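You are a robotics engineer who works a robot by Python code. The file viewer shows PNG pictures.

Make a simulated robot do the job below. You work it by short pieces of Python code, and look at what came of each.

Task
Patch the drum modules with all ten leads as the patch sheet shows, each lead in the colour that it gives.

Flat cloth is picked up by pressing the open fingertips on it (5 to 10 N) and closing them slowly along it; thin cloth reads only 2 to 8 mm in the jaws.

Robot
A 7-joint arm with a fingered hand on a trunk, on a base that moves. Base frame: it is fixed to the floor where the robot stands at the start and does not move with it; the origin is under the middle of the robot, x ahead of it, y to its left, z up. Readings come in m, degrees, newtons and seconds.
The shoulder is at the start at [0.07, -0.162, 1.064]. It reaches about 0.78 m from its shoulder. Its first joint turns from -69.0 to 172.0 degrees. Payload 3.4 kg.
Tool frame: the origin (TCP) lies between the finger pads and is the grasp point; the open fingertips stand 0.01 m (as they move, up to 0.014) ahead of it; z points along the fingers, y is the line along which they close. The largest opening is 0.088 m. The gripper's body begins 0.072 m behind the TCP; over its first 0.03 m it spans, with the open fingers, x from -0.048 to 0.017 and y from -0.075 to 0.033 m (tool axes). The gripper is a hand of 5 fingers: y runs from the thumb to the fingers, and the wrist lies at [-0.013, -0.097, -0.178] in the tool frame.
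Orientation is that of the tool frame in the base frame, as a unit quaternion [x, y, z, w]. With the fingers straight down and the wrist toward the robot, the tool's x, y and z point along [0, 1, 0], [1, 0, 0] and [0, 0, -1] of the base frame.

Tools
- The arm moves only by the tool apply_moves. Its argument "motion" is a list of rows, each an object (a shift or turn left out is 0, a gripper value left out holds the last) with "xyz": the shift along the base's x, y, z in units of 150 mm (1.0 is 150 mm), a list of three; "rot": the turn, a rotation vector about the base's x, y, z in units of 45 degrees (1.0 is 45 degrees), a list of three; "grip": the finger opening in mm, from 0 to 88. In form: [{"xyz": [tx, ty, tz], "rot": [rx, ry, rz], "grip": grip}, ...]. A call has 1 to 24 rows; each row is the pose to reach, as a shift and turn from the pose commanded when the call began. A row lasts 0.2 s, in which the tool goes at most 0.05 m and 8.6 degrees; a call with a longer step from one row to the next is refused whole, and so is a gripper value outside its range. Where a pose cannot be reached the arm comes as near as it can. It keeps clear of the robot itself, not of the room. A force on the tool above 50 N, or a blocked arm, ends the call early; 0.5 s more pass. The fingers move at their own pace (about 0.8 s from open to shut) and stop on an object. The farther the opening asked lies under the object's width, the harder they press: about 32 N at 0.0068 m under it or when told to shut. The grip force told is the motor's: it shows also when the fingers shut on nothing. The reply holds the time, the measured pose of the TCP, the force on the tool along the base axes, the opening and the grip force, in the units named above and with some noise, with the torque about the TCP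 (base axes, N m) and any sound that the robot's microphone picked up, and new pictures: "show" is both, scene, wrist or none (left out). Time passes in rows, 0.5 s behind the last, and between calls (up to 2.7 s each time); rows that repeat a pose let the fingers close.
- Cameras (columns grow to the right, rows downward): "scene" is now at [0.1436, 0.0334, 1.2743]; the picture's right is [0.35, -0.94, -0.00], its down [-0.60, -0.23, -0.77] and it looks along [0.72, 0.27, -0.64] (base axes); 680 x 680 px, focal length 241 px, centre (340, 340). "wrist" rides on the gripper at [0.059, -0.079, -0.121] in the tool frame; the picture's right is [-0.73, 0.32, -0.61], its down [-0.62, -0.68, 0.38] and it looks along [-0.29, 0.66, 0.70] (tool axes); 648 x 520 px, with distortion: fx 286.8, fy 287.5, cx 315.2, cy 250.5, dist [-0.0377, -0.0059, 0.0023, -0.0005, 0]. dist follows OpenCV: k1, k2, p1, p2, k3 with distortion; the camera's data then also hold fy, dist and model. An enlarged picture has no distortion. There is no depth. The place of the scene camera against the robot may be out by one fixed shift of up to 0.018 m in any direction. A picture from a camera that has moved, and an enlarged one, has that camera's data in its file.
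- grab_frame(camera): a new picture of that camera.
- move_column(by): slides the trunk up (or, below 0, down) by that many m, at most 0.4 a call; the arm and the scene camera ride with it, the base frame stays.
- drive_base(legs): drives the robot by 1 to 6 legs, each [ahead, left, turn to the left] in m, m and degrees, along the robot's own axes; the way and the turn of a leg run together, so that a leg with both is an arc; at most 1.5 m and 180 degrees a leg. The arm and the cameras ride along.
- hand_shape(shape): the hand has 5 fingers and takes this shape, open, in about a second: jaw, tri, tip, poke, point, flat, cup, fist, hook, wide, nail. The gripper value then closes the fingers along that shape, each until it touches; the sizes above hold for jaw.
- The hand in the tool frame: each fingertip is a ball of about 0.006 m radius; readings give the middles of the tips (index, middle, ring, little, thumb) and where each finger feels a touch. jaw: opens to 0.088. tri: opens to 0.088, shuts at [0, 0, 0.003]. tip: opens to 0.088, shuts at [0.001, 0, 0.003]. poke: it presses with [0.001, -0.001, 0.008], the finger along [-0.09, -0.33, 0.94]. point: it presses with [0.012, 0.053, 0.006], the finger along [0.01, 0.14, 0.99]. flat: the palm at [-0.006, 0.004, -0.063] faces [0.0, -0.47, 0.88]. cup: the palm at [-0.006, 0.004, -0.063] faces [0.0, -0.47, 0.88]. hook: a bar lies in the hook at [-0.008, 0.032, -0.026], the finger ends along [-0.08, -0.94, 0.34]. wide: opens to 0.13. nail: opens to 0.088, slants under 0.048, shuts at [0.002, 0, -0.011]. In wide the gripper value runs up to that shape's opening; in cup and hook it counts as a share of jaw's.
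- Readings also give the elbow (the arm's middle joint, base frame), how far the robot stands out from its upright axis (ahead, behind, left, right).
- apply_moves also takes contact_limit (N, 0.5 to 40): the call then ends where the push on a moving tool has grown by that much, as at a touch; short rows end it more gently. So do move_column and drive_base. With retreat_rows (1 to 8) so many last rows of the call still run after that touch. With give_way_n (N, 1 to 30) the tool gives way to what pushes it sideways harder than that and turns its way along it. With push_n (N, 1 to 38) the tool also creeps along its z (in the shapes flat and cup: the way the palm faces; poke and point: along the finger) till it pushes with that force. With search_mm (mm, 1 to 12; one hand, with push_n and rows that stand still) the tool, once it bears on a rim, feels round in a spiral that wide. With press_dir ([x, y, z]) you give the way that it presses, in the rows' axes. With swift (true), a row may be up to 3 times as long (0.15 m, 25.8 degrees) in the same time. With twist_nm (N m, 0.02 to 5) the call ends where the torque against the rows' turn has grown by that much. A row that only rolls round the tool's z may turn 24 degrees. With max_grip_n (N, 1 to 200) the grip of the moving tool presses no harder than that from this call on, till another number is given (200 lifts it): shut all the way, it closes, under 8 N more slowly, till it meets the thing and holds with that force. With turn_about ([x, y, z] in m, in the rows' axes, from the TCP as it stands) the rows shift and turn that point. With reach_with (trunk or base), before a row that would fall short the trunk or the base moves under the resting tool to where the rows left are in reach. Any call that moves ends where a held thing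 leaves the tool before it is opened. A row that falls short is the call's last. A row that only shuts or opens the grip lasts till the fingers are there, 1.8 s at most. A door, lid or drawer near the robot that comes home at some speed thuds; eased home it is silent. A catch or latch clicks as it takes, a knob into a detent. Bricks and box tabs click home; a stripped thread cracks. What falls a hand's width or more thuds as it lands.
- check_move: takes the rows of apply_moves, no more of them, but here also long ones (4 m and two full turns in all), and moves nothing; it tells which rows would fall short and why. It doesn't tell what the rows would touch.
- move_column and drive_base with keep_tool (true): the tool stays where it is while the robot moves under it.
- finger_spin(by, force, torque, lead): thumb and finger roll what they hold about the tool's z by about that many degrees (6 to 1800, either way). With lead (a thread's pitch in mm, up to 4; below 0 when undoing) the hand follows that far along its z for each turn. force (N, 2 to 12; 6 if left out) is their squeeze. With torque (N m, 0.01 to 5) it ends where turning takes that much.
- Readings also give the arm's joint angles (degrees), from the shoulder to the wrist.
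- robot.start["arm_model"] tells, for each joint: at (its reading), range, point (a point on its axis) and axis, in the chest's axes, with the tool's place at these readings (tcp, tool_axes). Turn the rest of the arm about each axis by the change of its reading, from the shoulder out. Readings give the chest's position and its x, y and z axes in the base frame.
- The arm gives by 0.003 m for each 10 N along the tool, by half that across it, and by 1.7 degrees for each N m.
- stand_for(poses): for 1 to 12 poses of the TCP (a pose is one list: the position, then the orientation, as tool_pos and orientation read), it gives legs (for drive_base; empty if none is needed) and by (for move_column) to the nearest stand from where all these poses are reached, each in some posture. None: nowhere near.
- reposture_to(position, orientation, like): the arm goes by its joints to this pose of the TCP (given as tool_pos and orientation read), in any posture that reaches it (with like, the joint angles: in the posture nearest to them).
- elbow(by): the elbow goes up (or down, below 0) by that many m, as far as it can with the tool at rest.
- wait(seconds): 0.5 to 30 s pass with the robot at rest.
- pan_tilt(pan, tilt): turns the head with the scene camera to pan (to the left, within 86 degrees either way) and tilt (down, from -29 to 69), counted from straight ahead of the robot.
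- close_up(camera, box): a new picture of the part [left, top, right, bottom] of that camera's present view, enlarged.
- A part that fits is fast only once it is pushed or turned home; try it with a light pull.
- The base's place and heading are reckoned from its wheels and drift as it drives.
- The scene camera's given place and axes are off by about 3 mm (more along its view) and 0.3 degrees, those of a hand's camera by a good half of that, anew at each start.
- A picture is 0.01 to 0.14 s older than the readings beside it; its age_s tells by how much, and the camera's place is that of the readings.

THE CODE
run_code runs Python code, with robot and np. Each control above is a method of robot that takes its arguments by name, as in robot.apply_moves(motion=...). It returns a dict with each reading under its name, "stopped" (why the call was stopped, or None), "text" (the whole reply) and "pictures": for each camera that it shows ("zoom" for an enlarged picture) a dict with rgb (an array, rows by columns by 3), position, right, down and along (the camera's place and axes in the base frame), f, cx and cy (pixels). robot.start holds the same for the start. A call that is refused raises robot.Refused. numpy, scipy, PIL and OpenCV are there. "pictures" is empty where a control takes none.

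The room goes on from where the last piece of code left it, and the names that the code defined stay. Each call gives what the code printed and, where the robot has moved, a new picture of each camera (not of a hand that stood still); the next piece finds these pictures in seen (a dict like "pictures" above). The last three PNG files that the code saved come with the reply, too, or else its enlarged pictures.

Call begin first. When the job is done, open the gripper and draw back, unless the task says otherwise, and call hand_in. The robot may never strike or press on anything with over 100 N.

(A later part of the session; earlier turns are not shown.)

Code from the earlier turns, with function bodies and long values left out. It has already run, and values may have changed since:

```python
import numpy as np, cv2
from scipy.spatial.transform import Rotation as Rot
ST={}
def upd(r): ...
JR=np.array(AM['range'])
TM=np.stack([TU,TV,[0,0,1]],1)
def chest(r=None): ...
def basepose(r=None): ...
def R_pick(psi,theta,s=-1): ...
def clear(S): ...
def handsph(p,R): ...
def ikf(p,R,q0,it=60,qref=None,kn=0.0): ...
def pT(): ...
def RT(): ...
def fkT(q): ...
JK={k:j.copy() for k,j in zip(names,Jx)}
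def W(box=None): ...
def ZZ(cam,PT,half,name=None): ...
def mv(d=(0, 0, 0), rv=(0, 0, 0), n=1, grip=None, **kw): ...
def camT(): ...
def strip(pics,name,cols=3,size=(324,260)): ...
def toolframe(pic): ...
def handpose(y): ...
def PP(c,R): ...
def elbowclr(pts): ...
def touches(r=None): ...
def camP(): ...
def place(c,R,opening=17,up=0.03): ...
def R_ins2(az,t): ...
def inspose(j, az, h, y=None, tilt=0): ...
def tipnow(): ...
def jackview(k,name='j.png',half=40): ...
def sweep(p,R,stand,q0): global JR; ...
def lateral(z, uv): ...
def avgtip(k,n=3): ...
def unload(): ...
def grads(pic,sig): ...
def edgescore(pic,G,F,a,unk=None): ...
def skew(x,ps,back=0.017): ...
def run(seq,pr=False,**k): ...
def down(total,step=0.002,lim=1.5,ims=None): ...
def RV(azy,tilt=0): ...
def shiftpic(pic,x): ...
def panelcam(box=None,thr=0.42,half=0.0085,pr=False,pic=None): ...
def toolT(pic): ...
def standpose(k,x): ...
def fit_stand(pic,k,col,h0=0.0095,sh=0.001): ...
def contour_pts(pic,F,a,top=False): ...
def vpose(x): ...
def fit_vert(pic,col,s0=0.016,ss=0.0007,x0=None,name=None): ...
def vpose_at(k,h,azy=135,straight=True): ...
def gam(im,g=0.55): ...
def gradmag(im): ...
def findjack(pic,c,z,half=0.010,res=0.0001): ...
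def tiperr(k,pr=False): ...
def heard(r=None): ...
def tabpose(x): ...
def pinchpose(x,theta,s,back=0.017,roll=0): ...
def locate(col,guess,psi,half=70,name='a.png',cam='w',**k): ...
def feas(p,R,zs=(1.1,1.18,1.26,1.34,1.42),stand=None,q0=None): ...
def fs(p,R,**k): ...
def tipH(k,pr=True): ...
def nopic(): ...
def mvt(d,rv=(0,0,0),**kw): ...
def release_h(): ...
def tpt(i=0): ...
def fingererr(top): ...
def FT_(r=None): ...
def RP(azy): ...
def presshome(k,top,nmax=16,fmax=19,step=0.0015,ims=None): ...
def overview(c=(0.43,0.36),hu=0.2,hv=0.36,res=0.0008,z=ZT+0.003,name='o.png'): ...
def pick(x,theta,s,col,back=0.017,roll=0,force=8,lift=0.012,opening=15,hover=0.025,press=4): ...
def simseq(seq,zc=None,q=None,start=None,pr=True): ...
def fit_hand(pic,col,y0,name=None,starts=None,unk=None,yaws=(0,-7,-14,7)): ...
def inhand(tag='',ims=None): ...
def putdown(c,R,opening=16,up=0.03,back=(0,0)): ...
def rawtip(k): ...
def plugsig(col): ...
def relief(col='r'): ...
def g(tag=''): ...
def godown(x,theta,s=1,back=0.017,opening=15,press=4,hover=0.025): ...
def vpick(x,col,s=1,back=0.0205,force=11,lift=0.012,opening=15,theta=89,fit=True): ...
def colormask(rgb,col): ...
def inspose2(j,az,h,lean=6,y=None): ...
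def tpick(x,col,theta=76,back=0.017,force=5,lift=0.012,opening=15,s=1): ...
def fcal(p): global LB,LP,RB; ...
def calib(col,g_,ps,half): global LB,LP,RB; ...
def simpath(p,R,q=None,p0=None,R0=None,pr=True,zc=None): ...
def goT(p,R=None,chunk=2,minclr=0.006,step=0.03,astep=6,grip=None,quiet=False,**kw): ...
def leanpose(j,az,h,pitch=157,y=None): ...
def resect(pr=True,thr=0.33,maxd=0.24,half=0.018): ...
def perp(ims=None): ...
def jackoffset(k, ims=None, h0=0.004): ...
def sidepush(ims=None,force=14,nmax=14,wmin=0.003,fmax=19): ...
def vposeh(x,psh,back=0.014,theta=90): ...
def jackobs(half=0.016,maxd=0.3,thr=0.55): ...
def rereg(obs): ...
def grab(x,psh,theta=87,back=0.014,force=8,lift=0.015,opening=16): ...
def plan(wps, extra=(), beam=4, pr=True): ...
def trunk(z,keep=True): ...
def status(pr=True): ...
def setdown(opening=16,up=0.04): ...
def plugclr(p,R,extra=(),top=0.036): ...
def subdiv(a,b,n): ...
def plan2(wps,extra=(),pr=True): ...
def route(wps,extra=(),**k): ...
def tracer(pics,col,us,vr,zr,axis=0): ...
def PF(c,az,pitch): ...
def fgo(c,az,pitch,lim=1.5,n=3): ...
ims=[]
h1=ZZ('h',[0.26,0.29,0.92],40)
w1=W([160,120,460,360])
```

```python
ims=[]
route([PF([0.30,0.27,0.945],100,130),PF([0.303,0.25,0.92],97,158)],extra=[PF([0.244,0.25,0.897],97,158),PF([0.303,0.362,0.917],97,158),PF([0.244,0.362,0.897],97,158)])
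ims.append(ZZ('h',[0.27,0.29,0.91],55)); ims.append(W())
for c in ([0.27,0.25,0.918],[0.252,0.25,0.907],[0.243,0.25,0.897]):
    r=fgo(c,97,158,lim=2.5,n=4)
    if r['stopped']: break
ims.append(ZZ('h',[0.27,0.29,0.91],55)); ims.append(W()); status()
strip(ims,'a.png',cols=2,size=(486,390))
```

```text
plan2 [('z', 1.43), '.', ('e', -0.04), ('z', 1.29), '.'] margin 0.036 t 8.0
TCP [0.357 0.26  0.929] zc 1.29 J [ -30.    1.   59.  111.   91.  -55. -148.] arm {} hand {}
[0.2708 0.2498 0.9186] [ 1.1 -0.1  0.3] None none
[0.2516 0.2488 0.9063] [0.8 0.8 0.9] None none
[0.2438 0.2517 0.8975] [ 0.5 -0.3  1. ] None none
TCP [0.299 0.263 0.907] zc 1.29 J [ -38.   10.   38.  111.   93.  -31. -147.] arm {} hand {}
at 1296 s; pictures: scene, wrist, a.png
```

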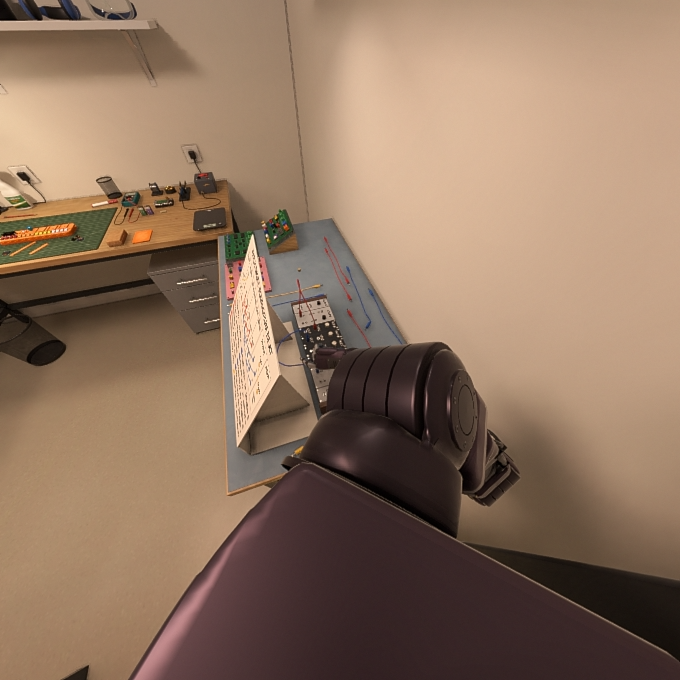

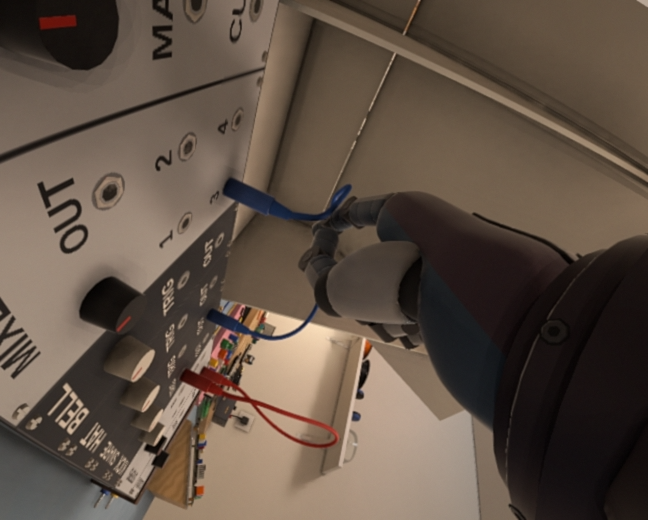

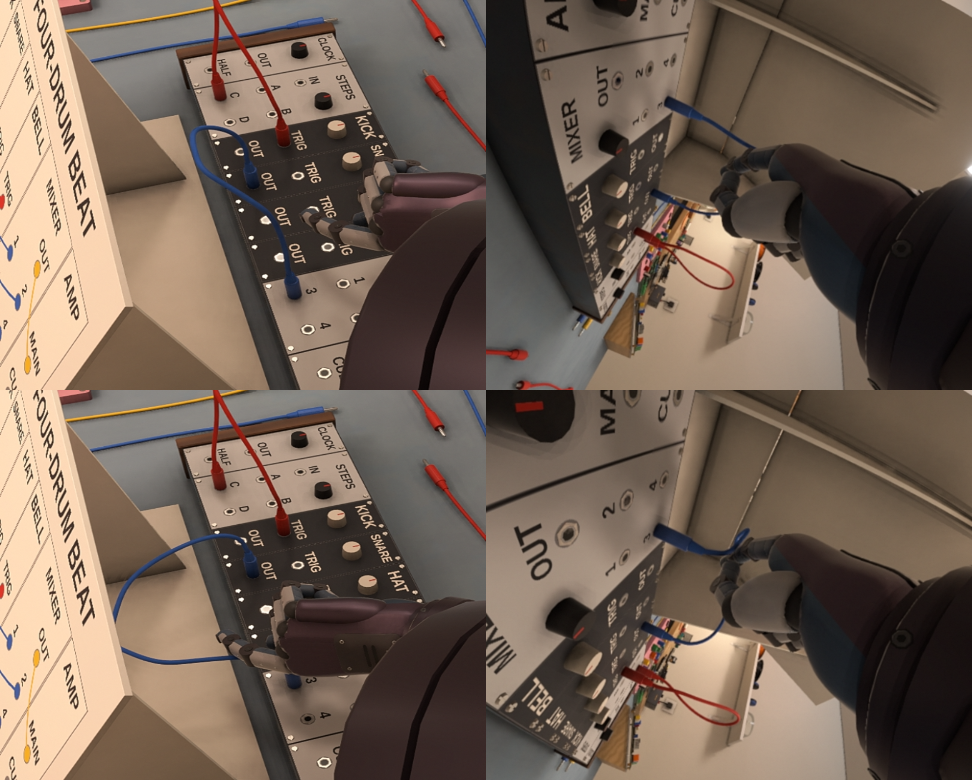

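```python
ims=[]
for c in ([0.262,0.25,0.915],[0.30,0.25,0.925]):
    r=fgo(c,97,158,lim=2.5,n=3)
ims.append(ZZ('h',[0.27,0.29,0.91],55)); ims.append(W()); status()
strip(ims,'a.png',cols=2,size=(600,500))
```

```text
[0.2611 0.2494 0.9163] [ 0.1 -0.4 -0.4] None none
[0.3012 0.2499 0.9232] [-0.3 -0.3 -0.1] None none
TCP [0.355 0.261 0.934] zc 1.29 J [ -44.   12.   45.  111.  104.  -35. -151.] arm {'wall': 0.037} hand {}
at 1299 s; pictures: scene, wrist, a.png
```

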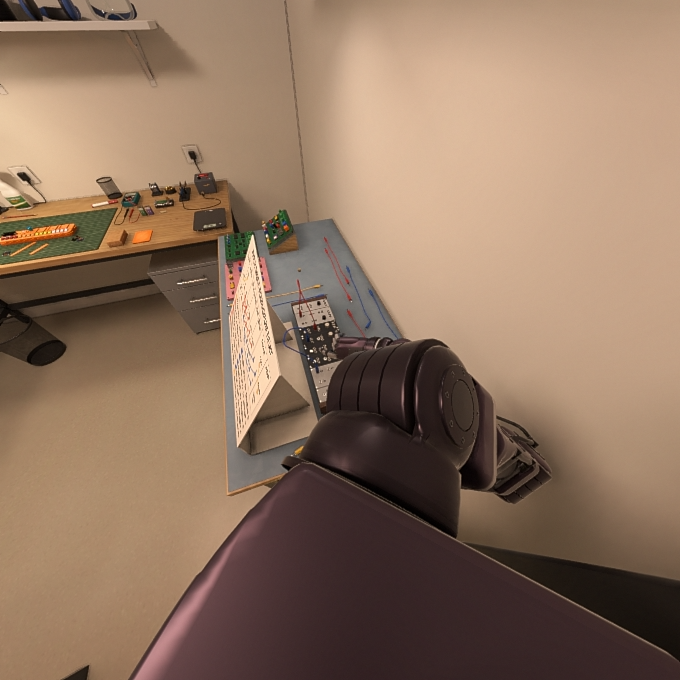

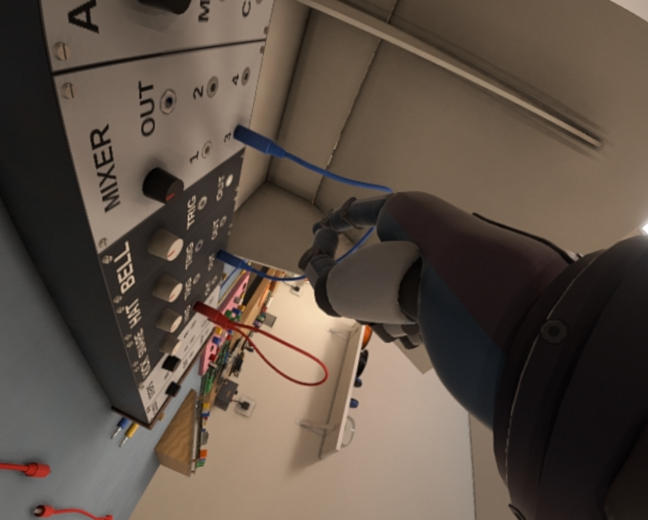

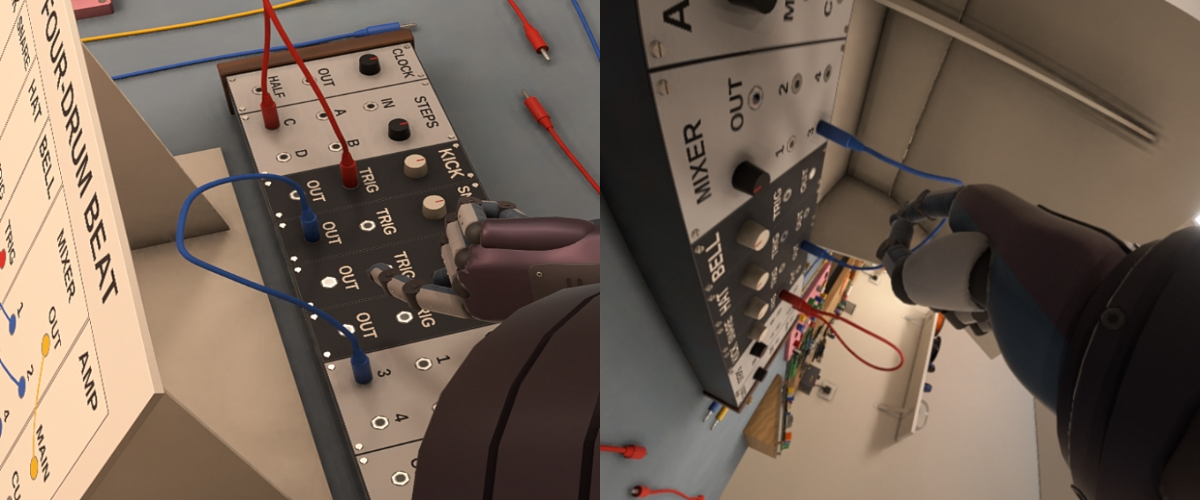

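```python
r=upd(robot.hand_shape(shape='nail')); mv(grip=16,max_grip_n=5)
route([PP([0.39,0.30,0.92],R_pick(-100,115,1)),PP([0.48,0.39,0.875],R_pick(-136,92,1))])
x,qv=locate('b',[0.499,0.371],-136)
```

```text
plan2 [('z', 1.36), '.', '.'] margin 0.029 t 4.5
TCP [0.481 0.394 0.863] zc 1.36 J [  2.  44.  56.  30.  61. -60. -86.] arm {'wall': 0.028} hand {'wall': 0.017}
plug [   0.4987    0.3722 -137.1272] fit 0.92 170
at 1314 s; pictures: scene, wrist, a.png
```

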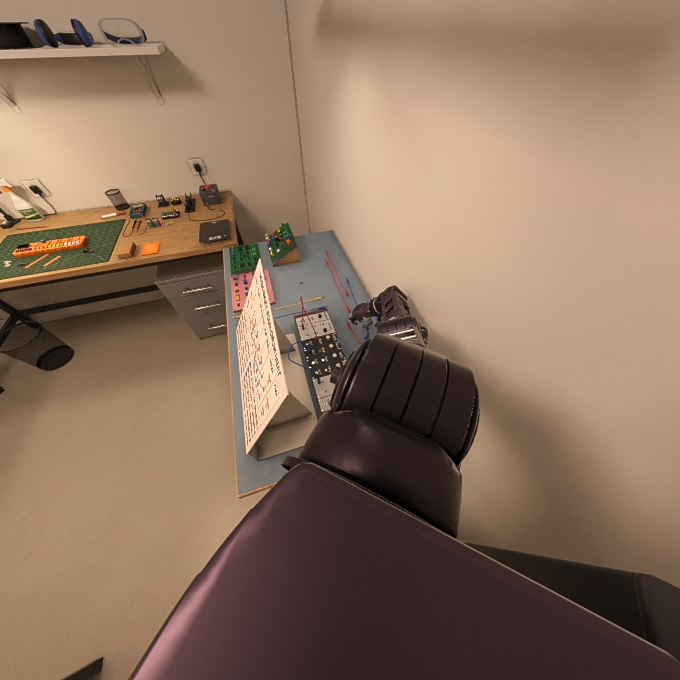

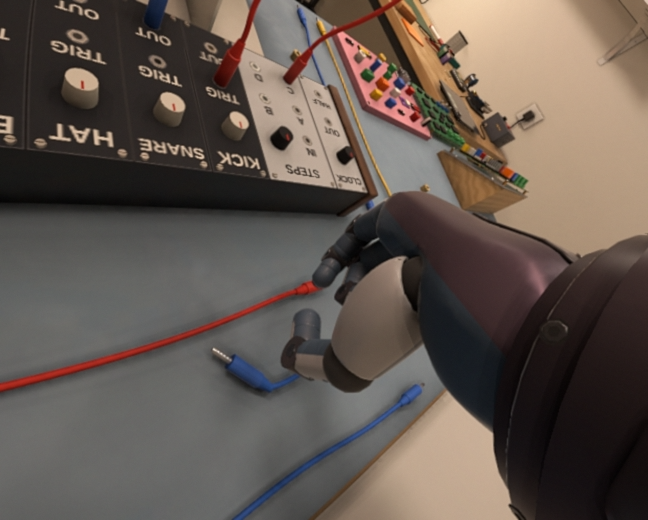

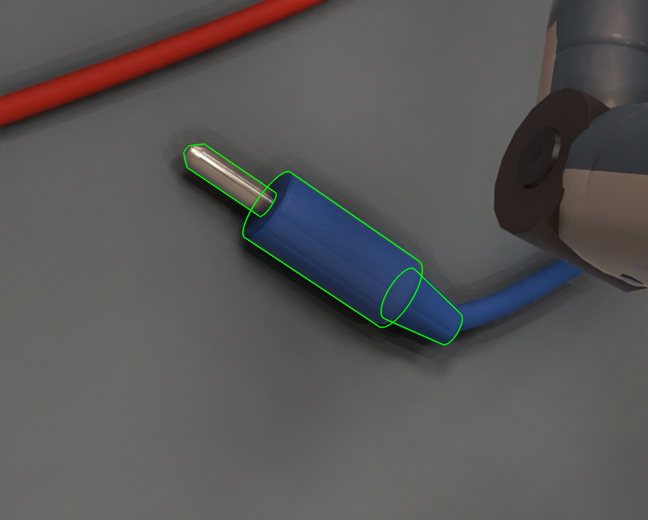

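```python
def grabpose(x,psh,theta=87,back=0.014):
    a=np.array([np.cos(np.radians(x[2])),np.sin(np.radians(x[2]))]); c=np.array(x[:2])-back*a; ah=np.array([np.cos(np.radians(psh)),np.sin(np.radians(psh))])
    return pinchpose(np.r_[c+back*ah,psh],theta,1,back=back)
for psh,th in ((-145,92),(-150,90),(-155,88),(-160,87)):
    pp,Rp=grabpose(x,psh,th); print(psh,th,fs(pp,Rp)); simseq([(pp+[0,0,0.025],Rp),(pp,Rp)])
nopic()
```

```text
-145 92   --    --    --    --    -- 
[0.511 0.383 0.82 ] [   9.   50.   38.    2.   88.  -48. -101.] err 0.0232 arm {'wall': 0.022} hand {'wall': -0.002, 'table': 0.024}
[0.511 0.383 0.795] [   9.   47.   33.    2.   96.  -48. -104.] err 0.0496 arm {'wall': 0.035} hand {'wall': -0.002, 'table': -0.001}
-150 90   --    --    --    --    -- 
[0.51  0.383 0.82 ] [  1.  46.  43.  17.  82. -47. -85.] err 0.0183 arm {'wall': 0.021} hand {'wall': -0.0, 'table': 0.024}
[0.51  0.383 0.795] [  1.  43.  36.  17.  91. -45. -87.] err 0.0450 arm {'wall': 0.036} hand {'wall': -0.0, 'table': -0.001}
-155 88    -2    -2    -2   --    -- 
[0.51  0.383 0.82 ] [  3.  44.  54.  17.  70. -47. -81.] err 0.0165 arm {'wall': 0.021} hand {'wall': 0.001, 'table': 0.024}
[0.51  0.383 0.795] [  2.  42.  44.  17.  82. -45. -82.] err 0.0406 arm {'wall': 0.036} hand {'wall': 0.001, 'table': -0.001}
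-160 87   --    --    --    --    -- 
[0.51  0.383 0.82 ] [  1.  45.  41.  17.  83. -42. -76.] err 0.0096 arm {'wall': 0.021} hand {'wall': 0.006, 'table': 0.024}
[0.51  0.383 0.795] [  1.  43.  35.  17.  92. -41. -78.] err 0.0384 arm {'wall': 0.039} hand {'wall': 0.006, 'table': -0.001}
at 1314 s; pictures: n.png
```

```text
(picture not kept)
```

```python
print(JR)
for psh in (-150,-160,-170,180,170):
    for th in (88,96,104):
        pp,Rp=grabpose(x,psh,th); print(psh,th,fs(pp,Rp,zs=(1.1,1.18,1.26,1.34)),clear(handsph(pp,Rp))['wall'])
nopic()
```

```text
[[ -66.  170.]
 [ -23.  147.]
 [-147.  147.]
 [   2.  144.]
 [-164.  164.]
 [ -81.   81.]
 [-172.  172.]]
-150 88    -5    -5    -5   --  -0.005
-150 96   --    --    --    --  0.015
-150 104   --    --    --    --  0.035
-160 88     0     0     0   --  0.008
-160 96   --    --    --    --  0.03
-160 104   --    --    --    --  0.052
-170 88     4     6     6   --  0.024
-170 96   --    --    --    --  0.047
-170 104   --    --    --    --  0.07
180 88     6    13    13    13 0.04
180 96   --    --    --    --  0.061
180 104   --    --    --    --  0.067
170 88     5    17    20    20 0.05
170 96   --    --    --    --  0.058
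170 104   --    --    --    --  0.065
at 1314 s; pictures: n.png
```

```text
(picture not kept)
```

```python
qn=np.array(ST['r']['joint angles'])
for psh in (-145,-150,-160,-170):
    for th in (88,93,98,104):
        pp,Rp=grabpose(x,psh,th); o=feas(pp,Rp,zs=(1.1,1.18,1.26,1.34),q0=qn); print(psh,th,[None if t is None else (round(t[0]),t[2]) for t in o],clear(handsph(pp,Rp))['wall'],None if o[2] is None else o[2][1].round())
nopic()
```

```text
-145 88 [(-8, 'wall'), (-8, 'wall'), (-8, 'wall'), None] -0.011 [ -9.  45.  65.  36.  64. -63. -74.]
-145 93 [None, None, None, None] 0.001 None
-145 98 [None, None, None, None] 0.013 None
-145 104 [None, None, None, None] 0.027 None
-150 88 [(-5, 'wall'), (-5, 'wall'), (-5, 'wall'), None] -0.005 [-11.  42.  65.  42.  62. -61. -66.]
-150 93 [None, None, None, None] 0.007 None
-150 98 [None, None, None, None] 0.02 None
-150 104 [None, None, None, None] 0.035 None
-160 88 [(0, 'wall'), (0, 'wall'), (0, 'wall'), None] 0.008 [-12.  37.  66.  51.  56. -58. -52.]
-160 93 [None, None, None, None] 0.022 None
-160 98 [None, None, None, None] 0.036 None
-160 104 [None, None, None, None] 0.052 None
-170 88 [(4, 'wall'), (6, 'wall'), (6, 'wall'), None] 0.024 [-12.  33.  66.  58.  48. -55. -37.]
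-170 93 [None, None, None, None] 0.038 None
-170 98 [None, None, None, None] 0.053 None
-170 104 [None, None, None, None] 0.07 None
at 1314 s; pictures: n.png
```

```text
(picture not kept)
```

```python
(u_,v_),h_=basepose(); C_=Rot.from_euler('z',h_,degrees=True).as_matrix()
for th in (86,88,90,92,94,98):
    pp,Rp=grabpose(x,-150,th); c_=np.array([u_,v_,1.26])
    q,e,ea=ikf(C_.T@(pp-c_),C_.T@Rp.as_matrix(),qn); print(th,pp.round(3),q.round(),round(e,4),round(ea,2),(pp+Rp.apply([-0.013,-0.097,-0.178])).round(3))
nopic()
```

```text
86 [0.51  0.383 0.795] [-42. -23. -78.  33. -24. -80. -76.] 0.4978 27.7 [0.58  0.311 0.972]
88 [0.51  0.383 0.795] [ -41.  -23. -105.   53.    4.  -54.  -78.] 0.2901 21.87 [0.575 0.309 0.972]
90 [0.51  0.383 0.795] [ -43.  -23. -104.   34.    5.  -74.  -80.] 0.4511 19.71 [0.57  0.306 0.973]
92 [0.511 0.383 0.795] [ -40.  -23. -102.   30.    3.  -70.  -78.] 0.4673 21.09 [0.565 0.303 0.973]
94 [0.511 0.384 0.795] [ -40.  -23. -102.   29.    2.  -65.  -78.] 0.461 19.45 [0.56  0.3   0.974]
98 [0.512 0.384 0.795] [-39. -23. -98.  26.  -2. -58. -78.] 0.4583 18.47 [0.55  0.294 0.973]
at 1314 s; pictures: n.png
```

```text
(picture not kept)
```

```python
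for psh,th in ((-150,98),(-155,95),(-160,93),(-165,90)):
    pp,Rp=grabpose(x,psh,th); print(psh,th); simseq([PP([0.47,0.37,0.875],Rp),('z',1.26),(pp+[0,0,0.025],Rp),(pp,Rp)])
print(basepose(),chest())
nopic()
```

```text
-150 98
[0.473 0.372 0.864] [ -8.  28.  56.  63.  47. -53. -56.] err 0.0000 arm {'wall': 0.045} hand {}
z 1.26 [-14.  30.  60.  84.  45. -69. -41.] err 0.0000 {}
[0.512 0.384 0.82 ] [  4.  29.  78.  66.  31. -72. -68.] err 0.0000 arm {'wall': 0.032} hand {'wall': 0.02, 'table': 0.024}
[0.512 0.384 0.795] [  5.  29.  79.  60.  32. -67. -72.] err 0.0000 arm {'wall': 0.032} hand {'wall': 0.02, 'table': -0.001}
-155 95
[0.472 0.372 0.864] [ -8.  28.  57.  63.  46. -53. -50.] err 0.0000 arm {'wall': 0.042} hand {'wall': 0.029}
z 1.26 [-13.  30.  61.  84.  43. -70. -36.] err 0.0000 {}
[0.511 0.383 0.82 ] [  5.  29.  79.  66.  30. -72. -63.] err 0.0000 arm {'wall': 0.032} hand {'wall': 0.02, 'table': 0.024}
[0.511 0.383 0.795] [  5.  29.  79.  60.  31. -67. -66.] err 0.0000 arm {'wall': 0.032} hand {'wall': 0.02, 'table': -0.001}
-160 93
[0.472 0.371 0.864] [ -8.  28.  58.  64.  43. -53. -44.] err 0.0000 arm {'wall': 0.04} hand {'wall': 0.027}
z 1.26 [-13.  29.  61.  85.  41. -70. -30.] err 0.0000 {}
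[0.511 0.383 0.82 ] [  6.  28.  80.  67.  28. -72. -58.] err 0.0000 arm {'wall': 0.035} hand {'wall': 0.022, 'table': 0.024}
[0.511 0.383 0.795] [  6.  29.  80.  61.  29. -67. -61.] err 0.0000 arm {'wall': 0.035} hand {'wall': 0.022, 'table': -0.001}
-165 90
[0.472 0.371 0.864] [ -7.  27.  59.  64.  42. -53. -38.] err 0.0000 arm {'wall': 0.037} hand {'wall': 0.025}
z 1.26 [-12.  29.  62.  85.  40. -70. -25.] err 0.0000 {}
[0.511 0.383 0.82 ] [  5.  28.  79.  67.  29. -71. -51.] err 0.0000 arm {'wall': 0.034} hand {'wall': 0.022, 'table': 0.024}
[0.511 0.383 0.795] [  5.  29.  79.  61.  30. -66. -54.] err 0.0000 arm {'wall': 0.034} hand {'wall': 0.022, 'table': -0.001}
(array([ 0.2491, -0.2404]), np.float64(-5013.520156177408)) (array([[-0.8011, -0.5985,  0.0019],
       [ 0.5985, -0.8011,  0.0019],
       [ 0.0003,  0.0027,  1.    ]]), array([ 0.6584, -0.3306,  1.3589]))
at 1314 s; pictures: n.png
```

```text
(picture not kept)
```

```python
import types,dis,builtins
def gl(code):
    s={i.argval for i in dis.get_instructions(code) if i.opname=='LOAD_GLOBAL'}
    for c__ in code.co_consts:
        if isinstance(c__,types.CodeType): s|=gl(c__)
    return s
G__=globals(); use={}
for nm__,fn__ in list(G__.items()):
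    if isinstance(fn__,types.FunctionType) and fn__.__globals__ is G__:
        for v__ in gl(fn__.__code__):
            if v__ in G__ and not callable(G__[v__]) and not isinstance(G__[v__],types.ModuleType): use.setdefault(v__,[]).append(nm__)
print({k:(v if len(v)<4 else len(v)) for k,v in use.items()})
print(TM)
print([n__ for n__ in use if False], [v__ for v__ in set().union(*[gl(f__.__code__) for f__ in G__.values() if isinstance(f__,types.FunctionType) and f__.__globals__ is G__]) if v__ in G__ and callable(G__[v__]) and len(v__)<=4])
```

```text
{'ST': 45, 'robot': 13, 'CAMR': ['camR'], 'JP': ['fk'], 'JA': ['fk'], 'TCP0': ['fk'], 'TR0': ['fk'], 'Q0': ['fk'], 'TM': 12, 'TO': ['toT', 'frT', 'ortho'], 'JR': 6, 'th': ['basepose', 'setT', 'rereg'], 'TU': ['setT'], 'TV': ['setT'], 'ENV': ['clear'], 'HAND': ['handsph'], 'TRot': 8, 'ECL': ['simpath', 'goT'], 'SUR': ['survey_shot', 'collect', 'bundle'], 'TC': ['findjack'], 'TS': ['findjack'], 'TE': ['findjack'], 'names': ['bundle'], 'J0': ['bundle'], 'CW': ['W'], 'CH': ['f', 'H'], 'ZP': 15, 'JK': 13, 'hobs': ['fh'], 'LP': 11, 'RB': 5, 'CIRC': ['plughulls', 'jackview'], 'LB': ['plughulls', 'contour_pts', 'calib'], 'ZS': 6, 'Pm': 4, 'Mm': ['camT', 'toolframe'], 'PIN': 10, 'MINC': ['simseq'], 'UNK': ['fit_hand', 'plugsig'], 'DN': 5, 'BOX': 8, 'JB': ['down'], 'SEAT': 4, 'PB': ['panelcam', 'tiperr'], 'UNKV': ['fit_vert'], 'PB2': ['fingererr'], 'FD': ['RP'], 'G': ['fcal'], 'x': ['fcal'], 'a': ['fcal'], 'L0': ['fcal'], 'ZT': ['calib'], 'FPT': ['PF', 'fgo']}
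[[ 0.9952 -0.0983  0.    ]
 [ 0.0983  0.9952  0.    ]
 [ 0.      0.      1.    ]]
[] ['W', 'camP', 'frT', 'boxd', 'RT', 'H', 'toT', 'Rot', 'tpt', 'run', 'fkT', 'fine', 'camT', 'sil', 'plan', 'PP', 'pT', 'rod', 'hold', 'ikf', 'FT_', 'gam', 'PF', 'proj', 'mv', 'feas', 'upd', 'save', 'ik', 'onz', 'ZZ', 'corr', 'goT', 'fkw', 'fk', 'g', 'setT', 'gl', 'ray', 'RV']
at 1314 s; pictures: none, as the robot has not moved
```

```python
th=np.arctan2(TM[1,0],TM[0,0]); print(basepose())
pp,Rp=grabpose(x,-151,97)
run([PP([0.47,0.37,0.875],Rp),('z',1.26),(pp+[0,0,0.04],Rp)])
x,qv=locate('b',x[:2],x[2],half=50)
grab(x,-151,theta=97)
```

```text
(array([ 0.2491, -0.2404]), np.float64(137.45961326300946))
TCP [0.509 0.384 0.832] zc 1.26 J [  2.  29.  76.  69.  34. -73. -64.] arm {'wall': 0.032} hand {}
plug [   0.4999    0.3725 -137.1389] fit 0.75 153
TCP [0.513 0.383 0.823] zc 1.26 J [ -0.  30.  74.  66.  37. -70. -63.] arm {'wall': 0.029} hand {'wall': 0.019}
down: err mm [ 1.  -0.8  0.8] F [-0.7, 0.5, 4.9]
lift w 5.6 N 7.6 Fz 0.1 tips [  3.3   7.9 -10.8] [  1.6  -9.9 -11.9] t [  2.4   4.7 -10.6] [  2.3  -5.8 -11.3]
at 1329 s; pictures: scene, wrist, a.png, pick.png
```

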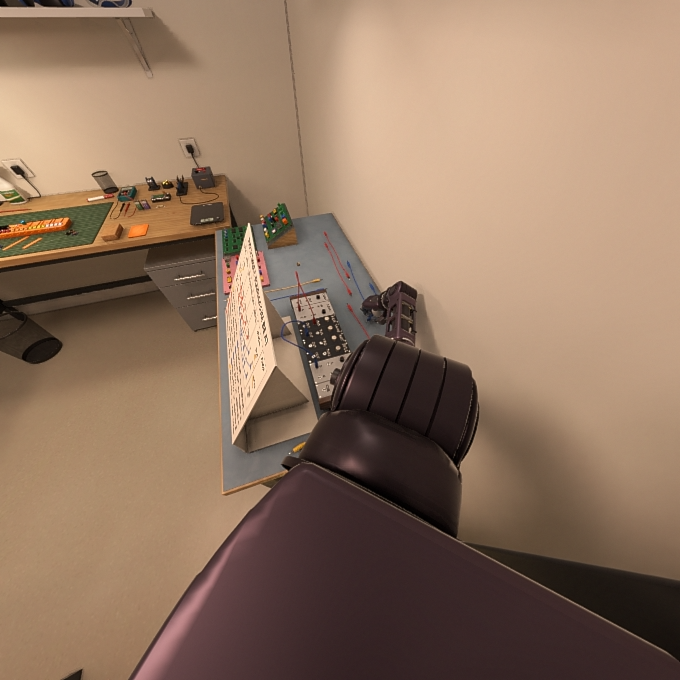

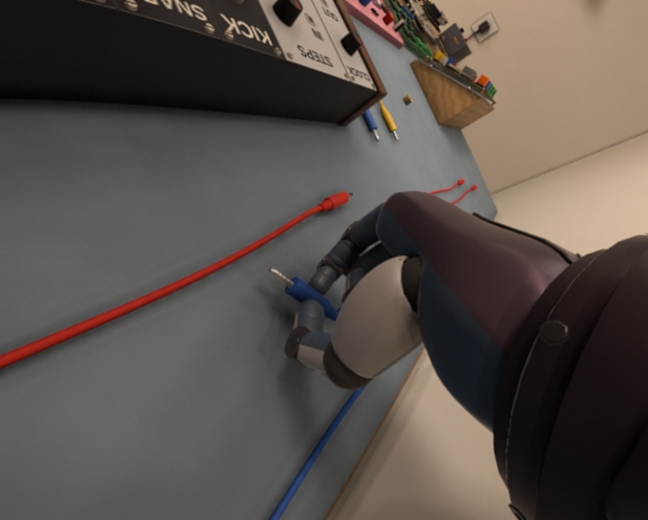

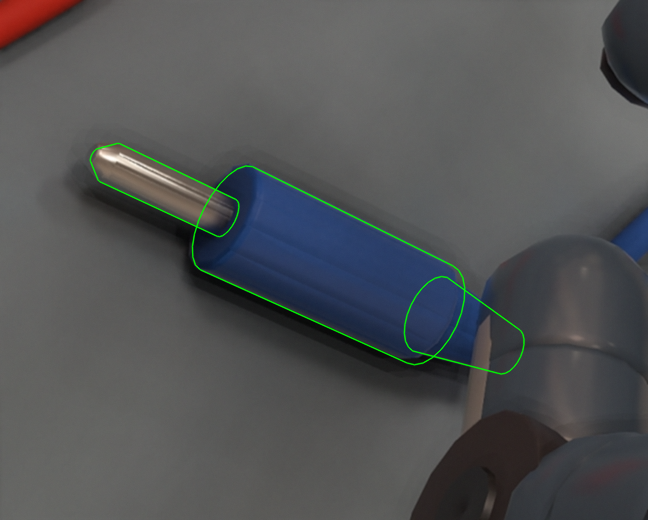

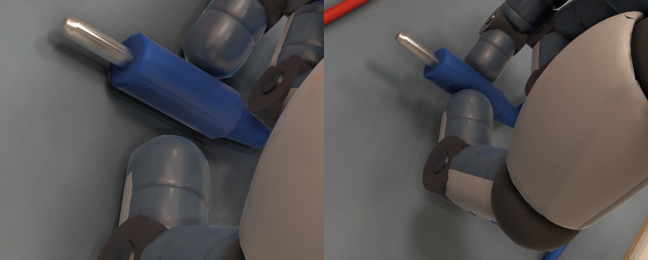

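```python
ST['col']='b'; ims=[]; ST['y']=np.array([-95,-6,0.014,-0.0027,-0.001]); inhand('',ims)
route([PP([0.475,0.33,0.828],R_pick(-130,95,1)),PP([0.449,0.265,0.825],R_pick(-104,92,1))],step=0.02); inhand('',ims)
tp,aw=tipnow(); print(tp,np.degrees(np.arctan2(aw[1],aw[0])),np.degrees(np.arcsin(aw[2])))
strip(ims,'a.png',cols=2)
```

```text
hand [-97.9  -7.9  14.5  -2.8  -0.3] q 117 grip 0.0056 7.6
plan2 ['.', '.'] margin 0.028 t 3.0
TCP [0.451 0.268 0.814] zc 1.26 J [-27.  31.  55.  78.  76. -81. -86.] arm {'wall': 0.033} hand {'table': 0.018, 'case': 0.007}
 hand [-95.3  -8.   14.6  -3.6  -0.4] q 152 grip 0.0053 8.3
[0.4463 0.238  0.8233] -95.88823392406039 3.335441249694343
at 1335 s; pictures: scene, wrist, a.png
```

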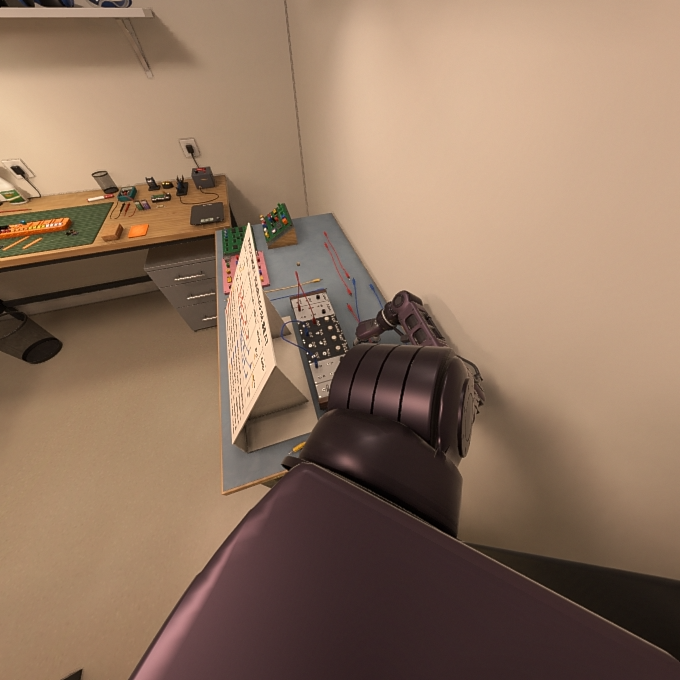

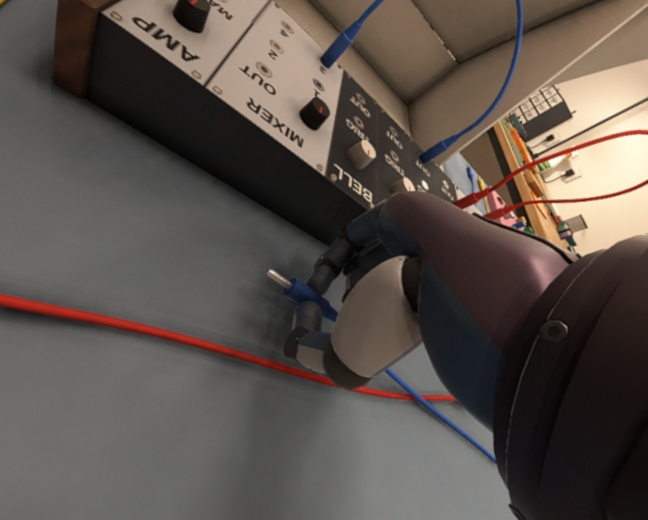

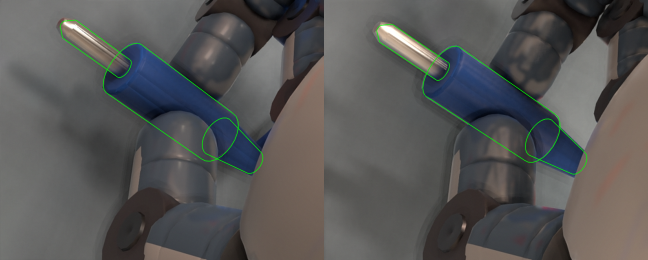

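```python
F_,a_=handpose(ST['y']); pc,Rc=camT(); Fw=pc+Rc.apply(F_)
setdown(up=0.025)
x,qv=locate('b',Fw[:2],-96,half=50)
print(x)
pp,Rp=pinchpose(skew(x,np.clip(x[2],-106,-97)),76,1); simseq([(pp+[0,0,0.025],Rp),(pp,Rp)])
```

```text
[0.448 0.267 0.833] [-31.  33.  54.  81.  80. -79. -82.] err 0.0000 arm {'wall': 0.005} hand {'wall': 0.027, 'table': 0.022, 'case': 0.005}
Traceback (most recent call last):
  File "code253", line 2, in <module>
    setdown(up=0.025)
    ~~~~~~~^^^^^^^^^^
  File "code204", line 3, in setdown
    r=mv(grip=opening,n=2,max_grip_n=5); r=mv([0,0,0.012],n=2); run([(pT()+[0,0,up],RT())]);
                                                                ~~~^^^^^^^^^^^^^^^^^^^^^^^^
  File "code112", line 24, in run
    if not simseq(seq,pr=pr): raise RuntimeError('path check failed')
                              ^^^^^^^^^^^^^^^^^^^^^^^^^^^^^^^^^^^^^^^
RuntimeError: path check failed
at 1339 s; pictures: scene, wrist
```

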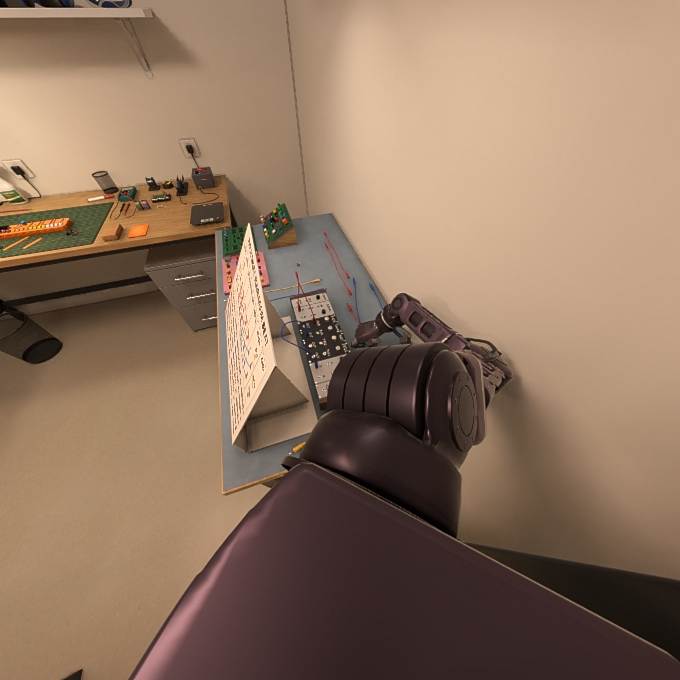

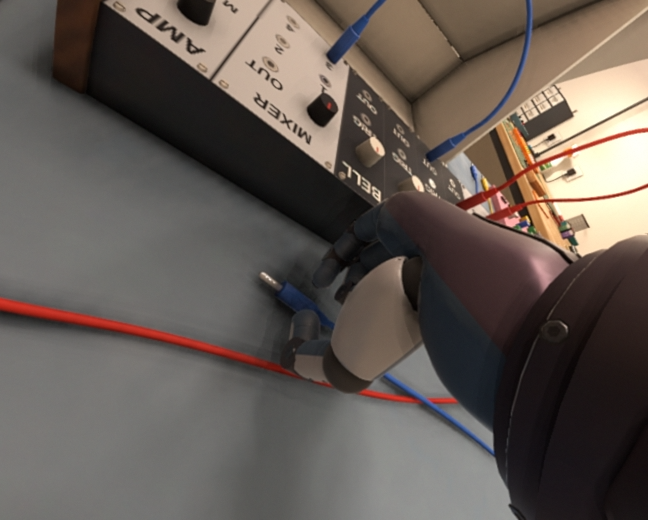

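```python
status(); print(ST['r']['text'][:300]); 
r=upd(robot.elbow(by=-0.03)); status(); print(simseq([('z',1.32)]))
```

```text
TCP [0.448 0.267 0.808] zc 1.26 J [-37.  38.  44.  77.  90. -67. -84.] arm {'wall': 0.008} hand {'table': 0.012, 'case': 0.004}
clock: 1339.4
tool_pos: [0.8012, 0.1906, 0.808]
orientation: [-0.655, 0.756, 0.009, 0.013]
force: [0.2, 1.0, 0.0]
wrist_torque: [-0.01, 0.03, -0.02]
grip_width: 0.017
grasp_force: 0.0
shape: nail
fingertips: [[0.0015, 0.0141, -0.0107], [-0.0064, -0.003, -0.0412], [-0.0211, -0.0052, -0.0474], [-0.031
TCP [0.448 0.267 0.808] zc 1.26 J [-29.  33.  52.  77.  80. -77. -86.] arm {'wall': 0.03} hand {'table': 0.012, 'case': 0.004}
z 1.32 [-22.  33.  47.  61.  79. -72. -97.] err 0.0000 {'wall': 0.031}
False
at 1340 s; pictures: scene, wrist
```

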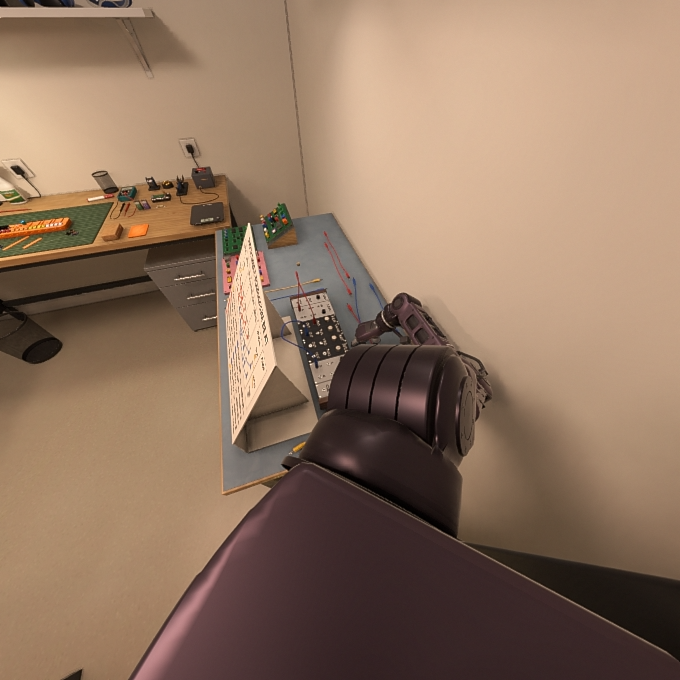

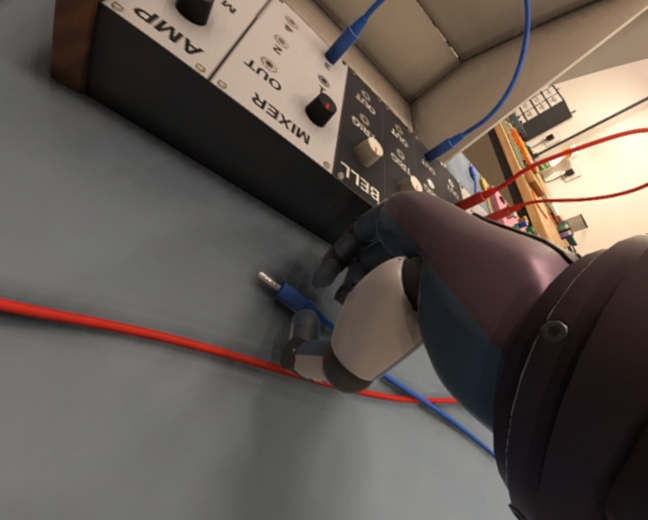

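```python
_mv0=mv
def mv(d=(0,0,0),rv=(0,0,0),n=1,grip=None,**kw):
    r=_mv0(d,rv,n,grip,**kw)
    if not r['stopped'] and 'push_n' not in kw and elbowclr(fkT(r['joint angles'])[2])<0.018 and r['joint angles'][5]>-78.5:
        keep=dict(r); r2=upd(robot.elbow(by=-0.03)); print('[elbow]',end=' ')
        if heard() or 'heard' not in keep['text']: return r2
        r2['text']+=keep['text']; return r2
    return r
trunk(1.305); run([(pT()+[0,0,0.022],RT())])
x,qv=locate('b',Fw[:2],-96,half=50)
pp,Rp=pinchpose(skew(x,np.clip(x[2],-106,-97)),76,1); simseq([(pp+[0,0,0.025],Rp),(pp,Rp)])
```

```text
TCP [0.448 0.267 0.83 ] zc 1.3 J [-26.  32.  50.  72.  78. -75. -90.] arm {'wall': 0.035} hand {'case': 0.013}
plug [   0.4425    0.2516 -101.8116] fit 0.6 171
[0.445 0.268 0.82 ] [-18.  46.  32.  47.  92. -81. -92.] err 0.0000 arm {'wall': 0.03} hand {'wall': 0.018, 'table': 0.024, 'case': 0.005}
[0.445 0.268 0.795] [-11.  46.  28.  35.  91. -80. -99.] err 0.0000 arm {'wall': 0.03} hand {'wall': 0.018, 'table': -0.001, 'case': 0.003}
at 1343 s; pictures: scene, wrist, a.png
```

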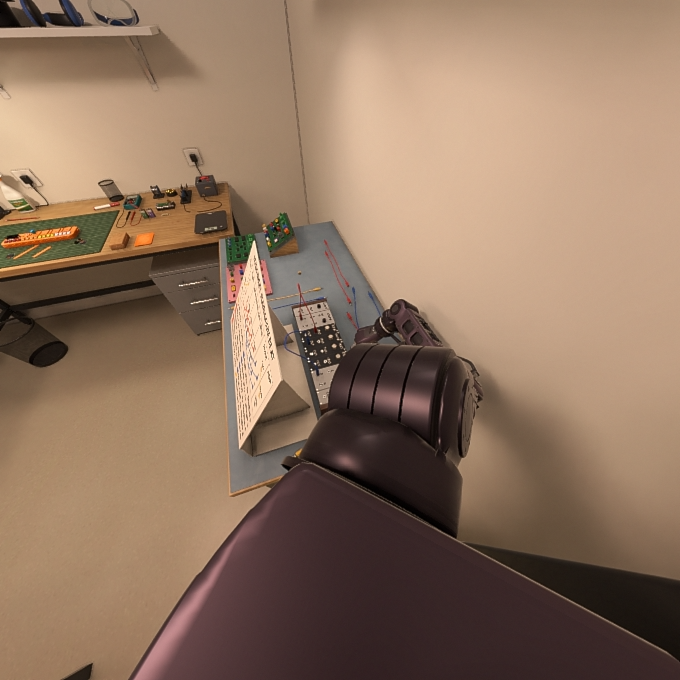

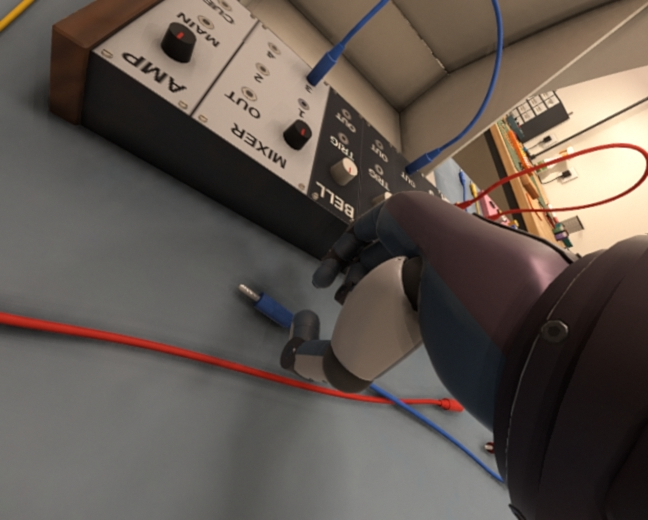

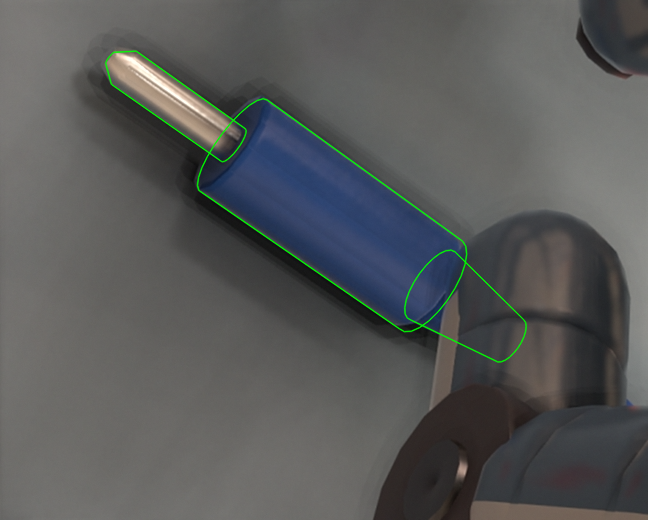

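```python
tpick(skew(x,-102),'b',theta=76)
c0=camP(); ims=[]
route([PP(c0+[0,0,0.012],R_pick(-102,86,1)),PP([0.43,0.285,0.885],R_pick(-100,100,1))],step=0.02,astep=5); inhand('a',ims)
route([PP([0.385,0.29,0.92],R_pick(-75,132,1))],step=0.02,astep=5); inhand('b',ims); ims.append(W())
strip(ims,'a.png',cols=3,size=(430,345))
```

```text
TCP [0.445 0.266 0.82 ] zc 1.3 J [-19.  46.  32.  48.  93. -80. -91.] arm {'wall': 0.03} hand {'wall': 0.018, 'case': 0.006}
down: err mm [ 1.3  2.4 -0.1] F [-0.3, -1.0, 3.4]
shut w 5.2 N 4.7 Fz 3.7 tips [  3.    6.1 -10. ] [  1.2 -11.3 -12.4] t [ 1.7  4.1 -8.8] [  1.1  -6.7 -10.2]
lift w 5.6 N 2.8 Fz 0.2 tips [  3.1   7.2 -11. ] [  2.6 -12.  -12.2] t [  2.2   3.4 -10.2] [  1.6  -7.1 -10.9]
in hand [-73.7  -0.3  20.2  -1.7  -2.1] off [-0.7 -0.2  2.5] 139
plan2 ['.', '.'] margin 0.028 t 2.8
TCP [0.429 0.288 0.877] zc 1.31 J [-25.  29.  55.  84.  72. -80. -88.] arm {} hand {}
a hand [-85.4  -5.1  20.1  -2.5  -1.9] q 213 grip 0.0057 3.3
plan2 [('z', 1.43), '.'] margin 0.064 t 0.8
TCP [0.383 0.299 0.916] zc 1.43 J [ -16.   20.   53.   66.   83.  -68. -151.] arm {} hand {}
b hand [-90.   -2.6  19.7  -3.5  -1.5] q 173 grip 0.0055 3.3
at 1374 s; pictures: scene, wrist, pick.png, a.png
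```

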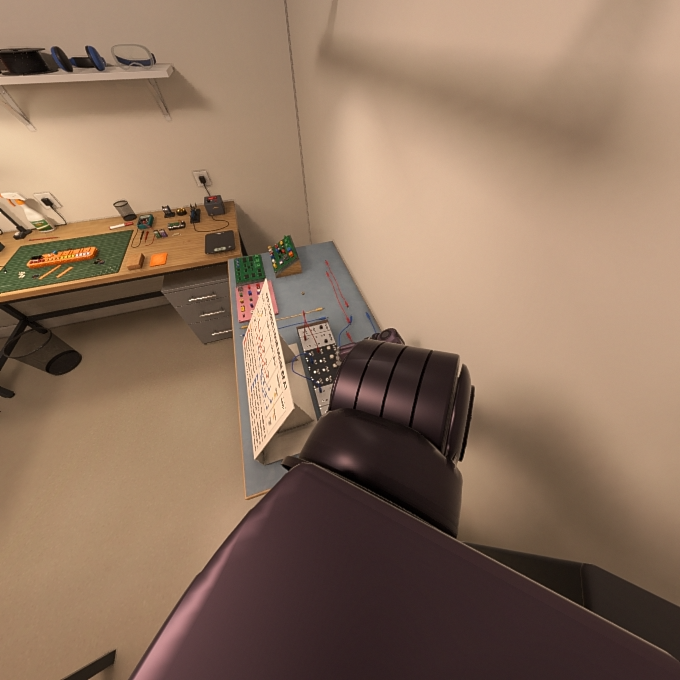

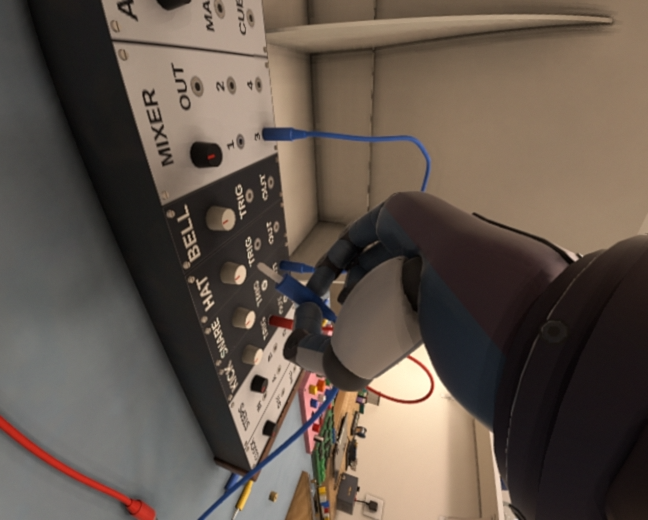

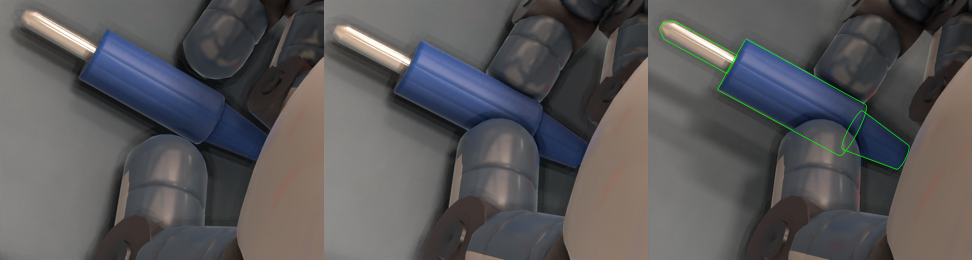

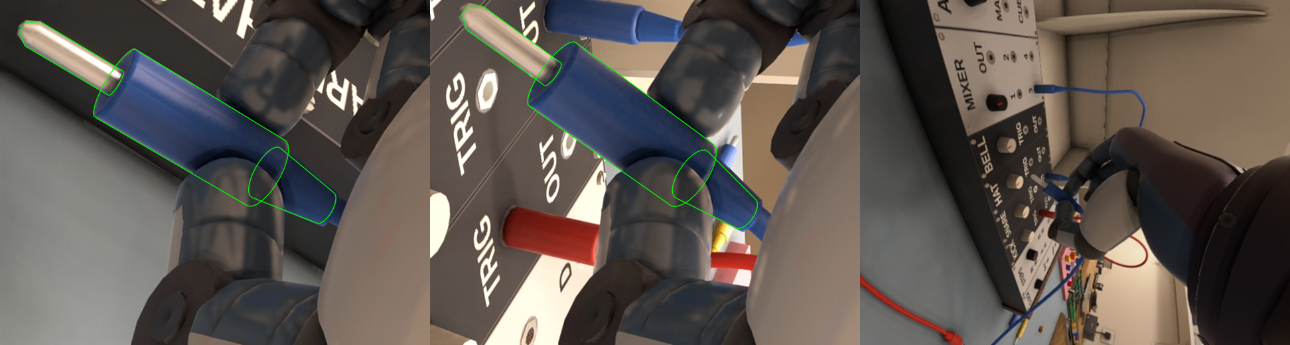

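```python
def hover(k,az,pitch=160,h=0.016,via=None,ims=None):
    wps=([] if via is None else via)+[leanpose(JK[k],az,h,pitch)]
    print('clr',plugclr(*leanpose(JK[k],az,-0.003,pitch),top=0.05),clear(handsph(*leanpose(JK[k],az,-0.008,pitch)))['case'])
    route(wps,extra=[leanpose(JK[k],az,-0.014,pitch)],step=0.02,astep=5); inhand('hover',ims); return tipH(k)
ims=[]
e,dv,side,ax=hover('HO',128,162,via=[leanpose([0.33,0.30],120,0.045,152)],ims=ims); ims.append(W()); strip(ims,'a.png',cols=2,size=(486,390))
```

```text
clr {'3': 0.0169, 'SO': 0.02} 0.008
plan2 [('z', 1.29), '.', ('z', 1.22), '.'] margin 0.041 t 2.5
TCP [0.272 0.318 0.893] zc 1.22 J [ -17.   23.   50.   92.  103.  -76. -156.] arm {} hand {'case': 0.018}
hover hand [-98.1   0.3  19.6  -4.2  -1.6] q 138 grip 0.0054 3.3
resect ['KO', 'HT', 'HO', 'BO', '1'] shift [ 1.6  0.3 -0.9] [-0.18  0.1  -0.02] res 1.3
tipH [ 2.2 -4.6 16.7] depth -3.6 side 3.7 n 5 axis [ 13.3 -21.7]
at 1384 s; pictures: scene, wrist, a.png
```

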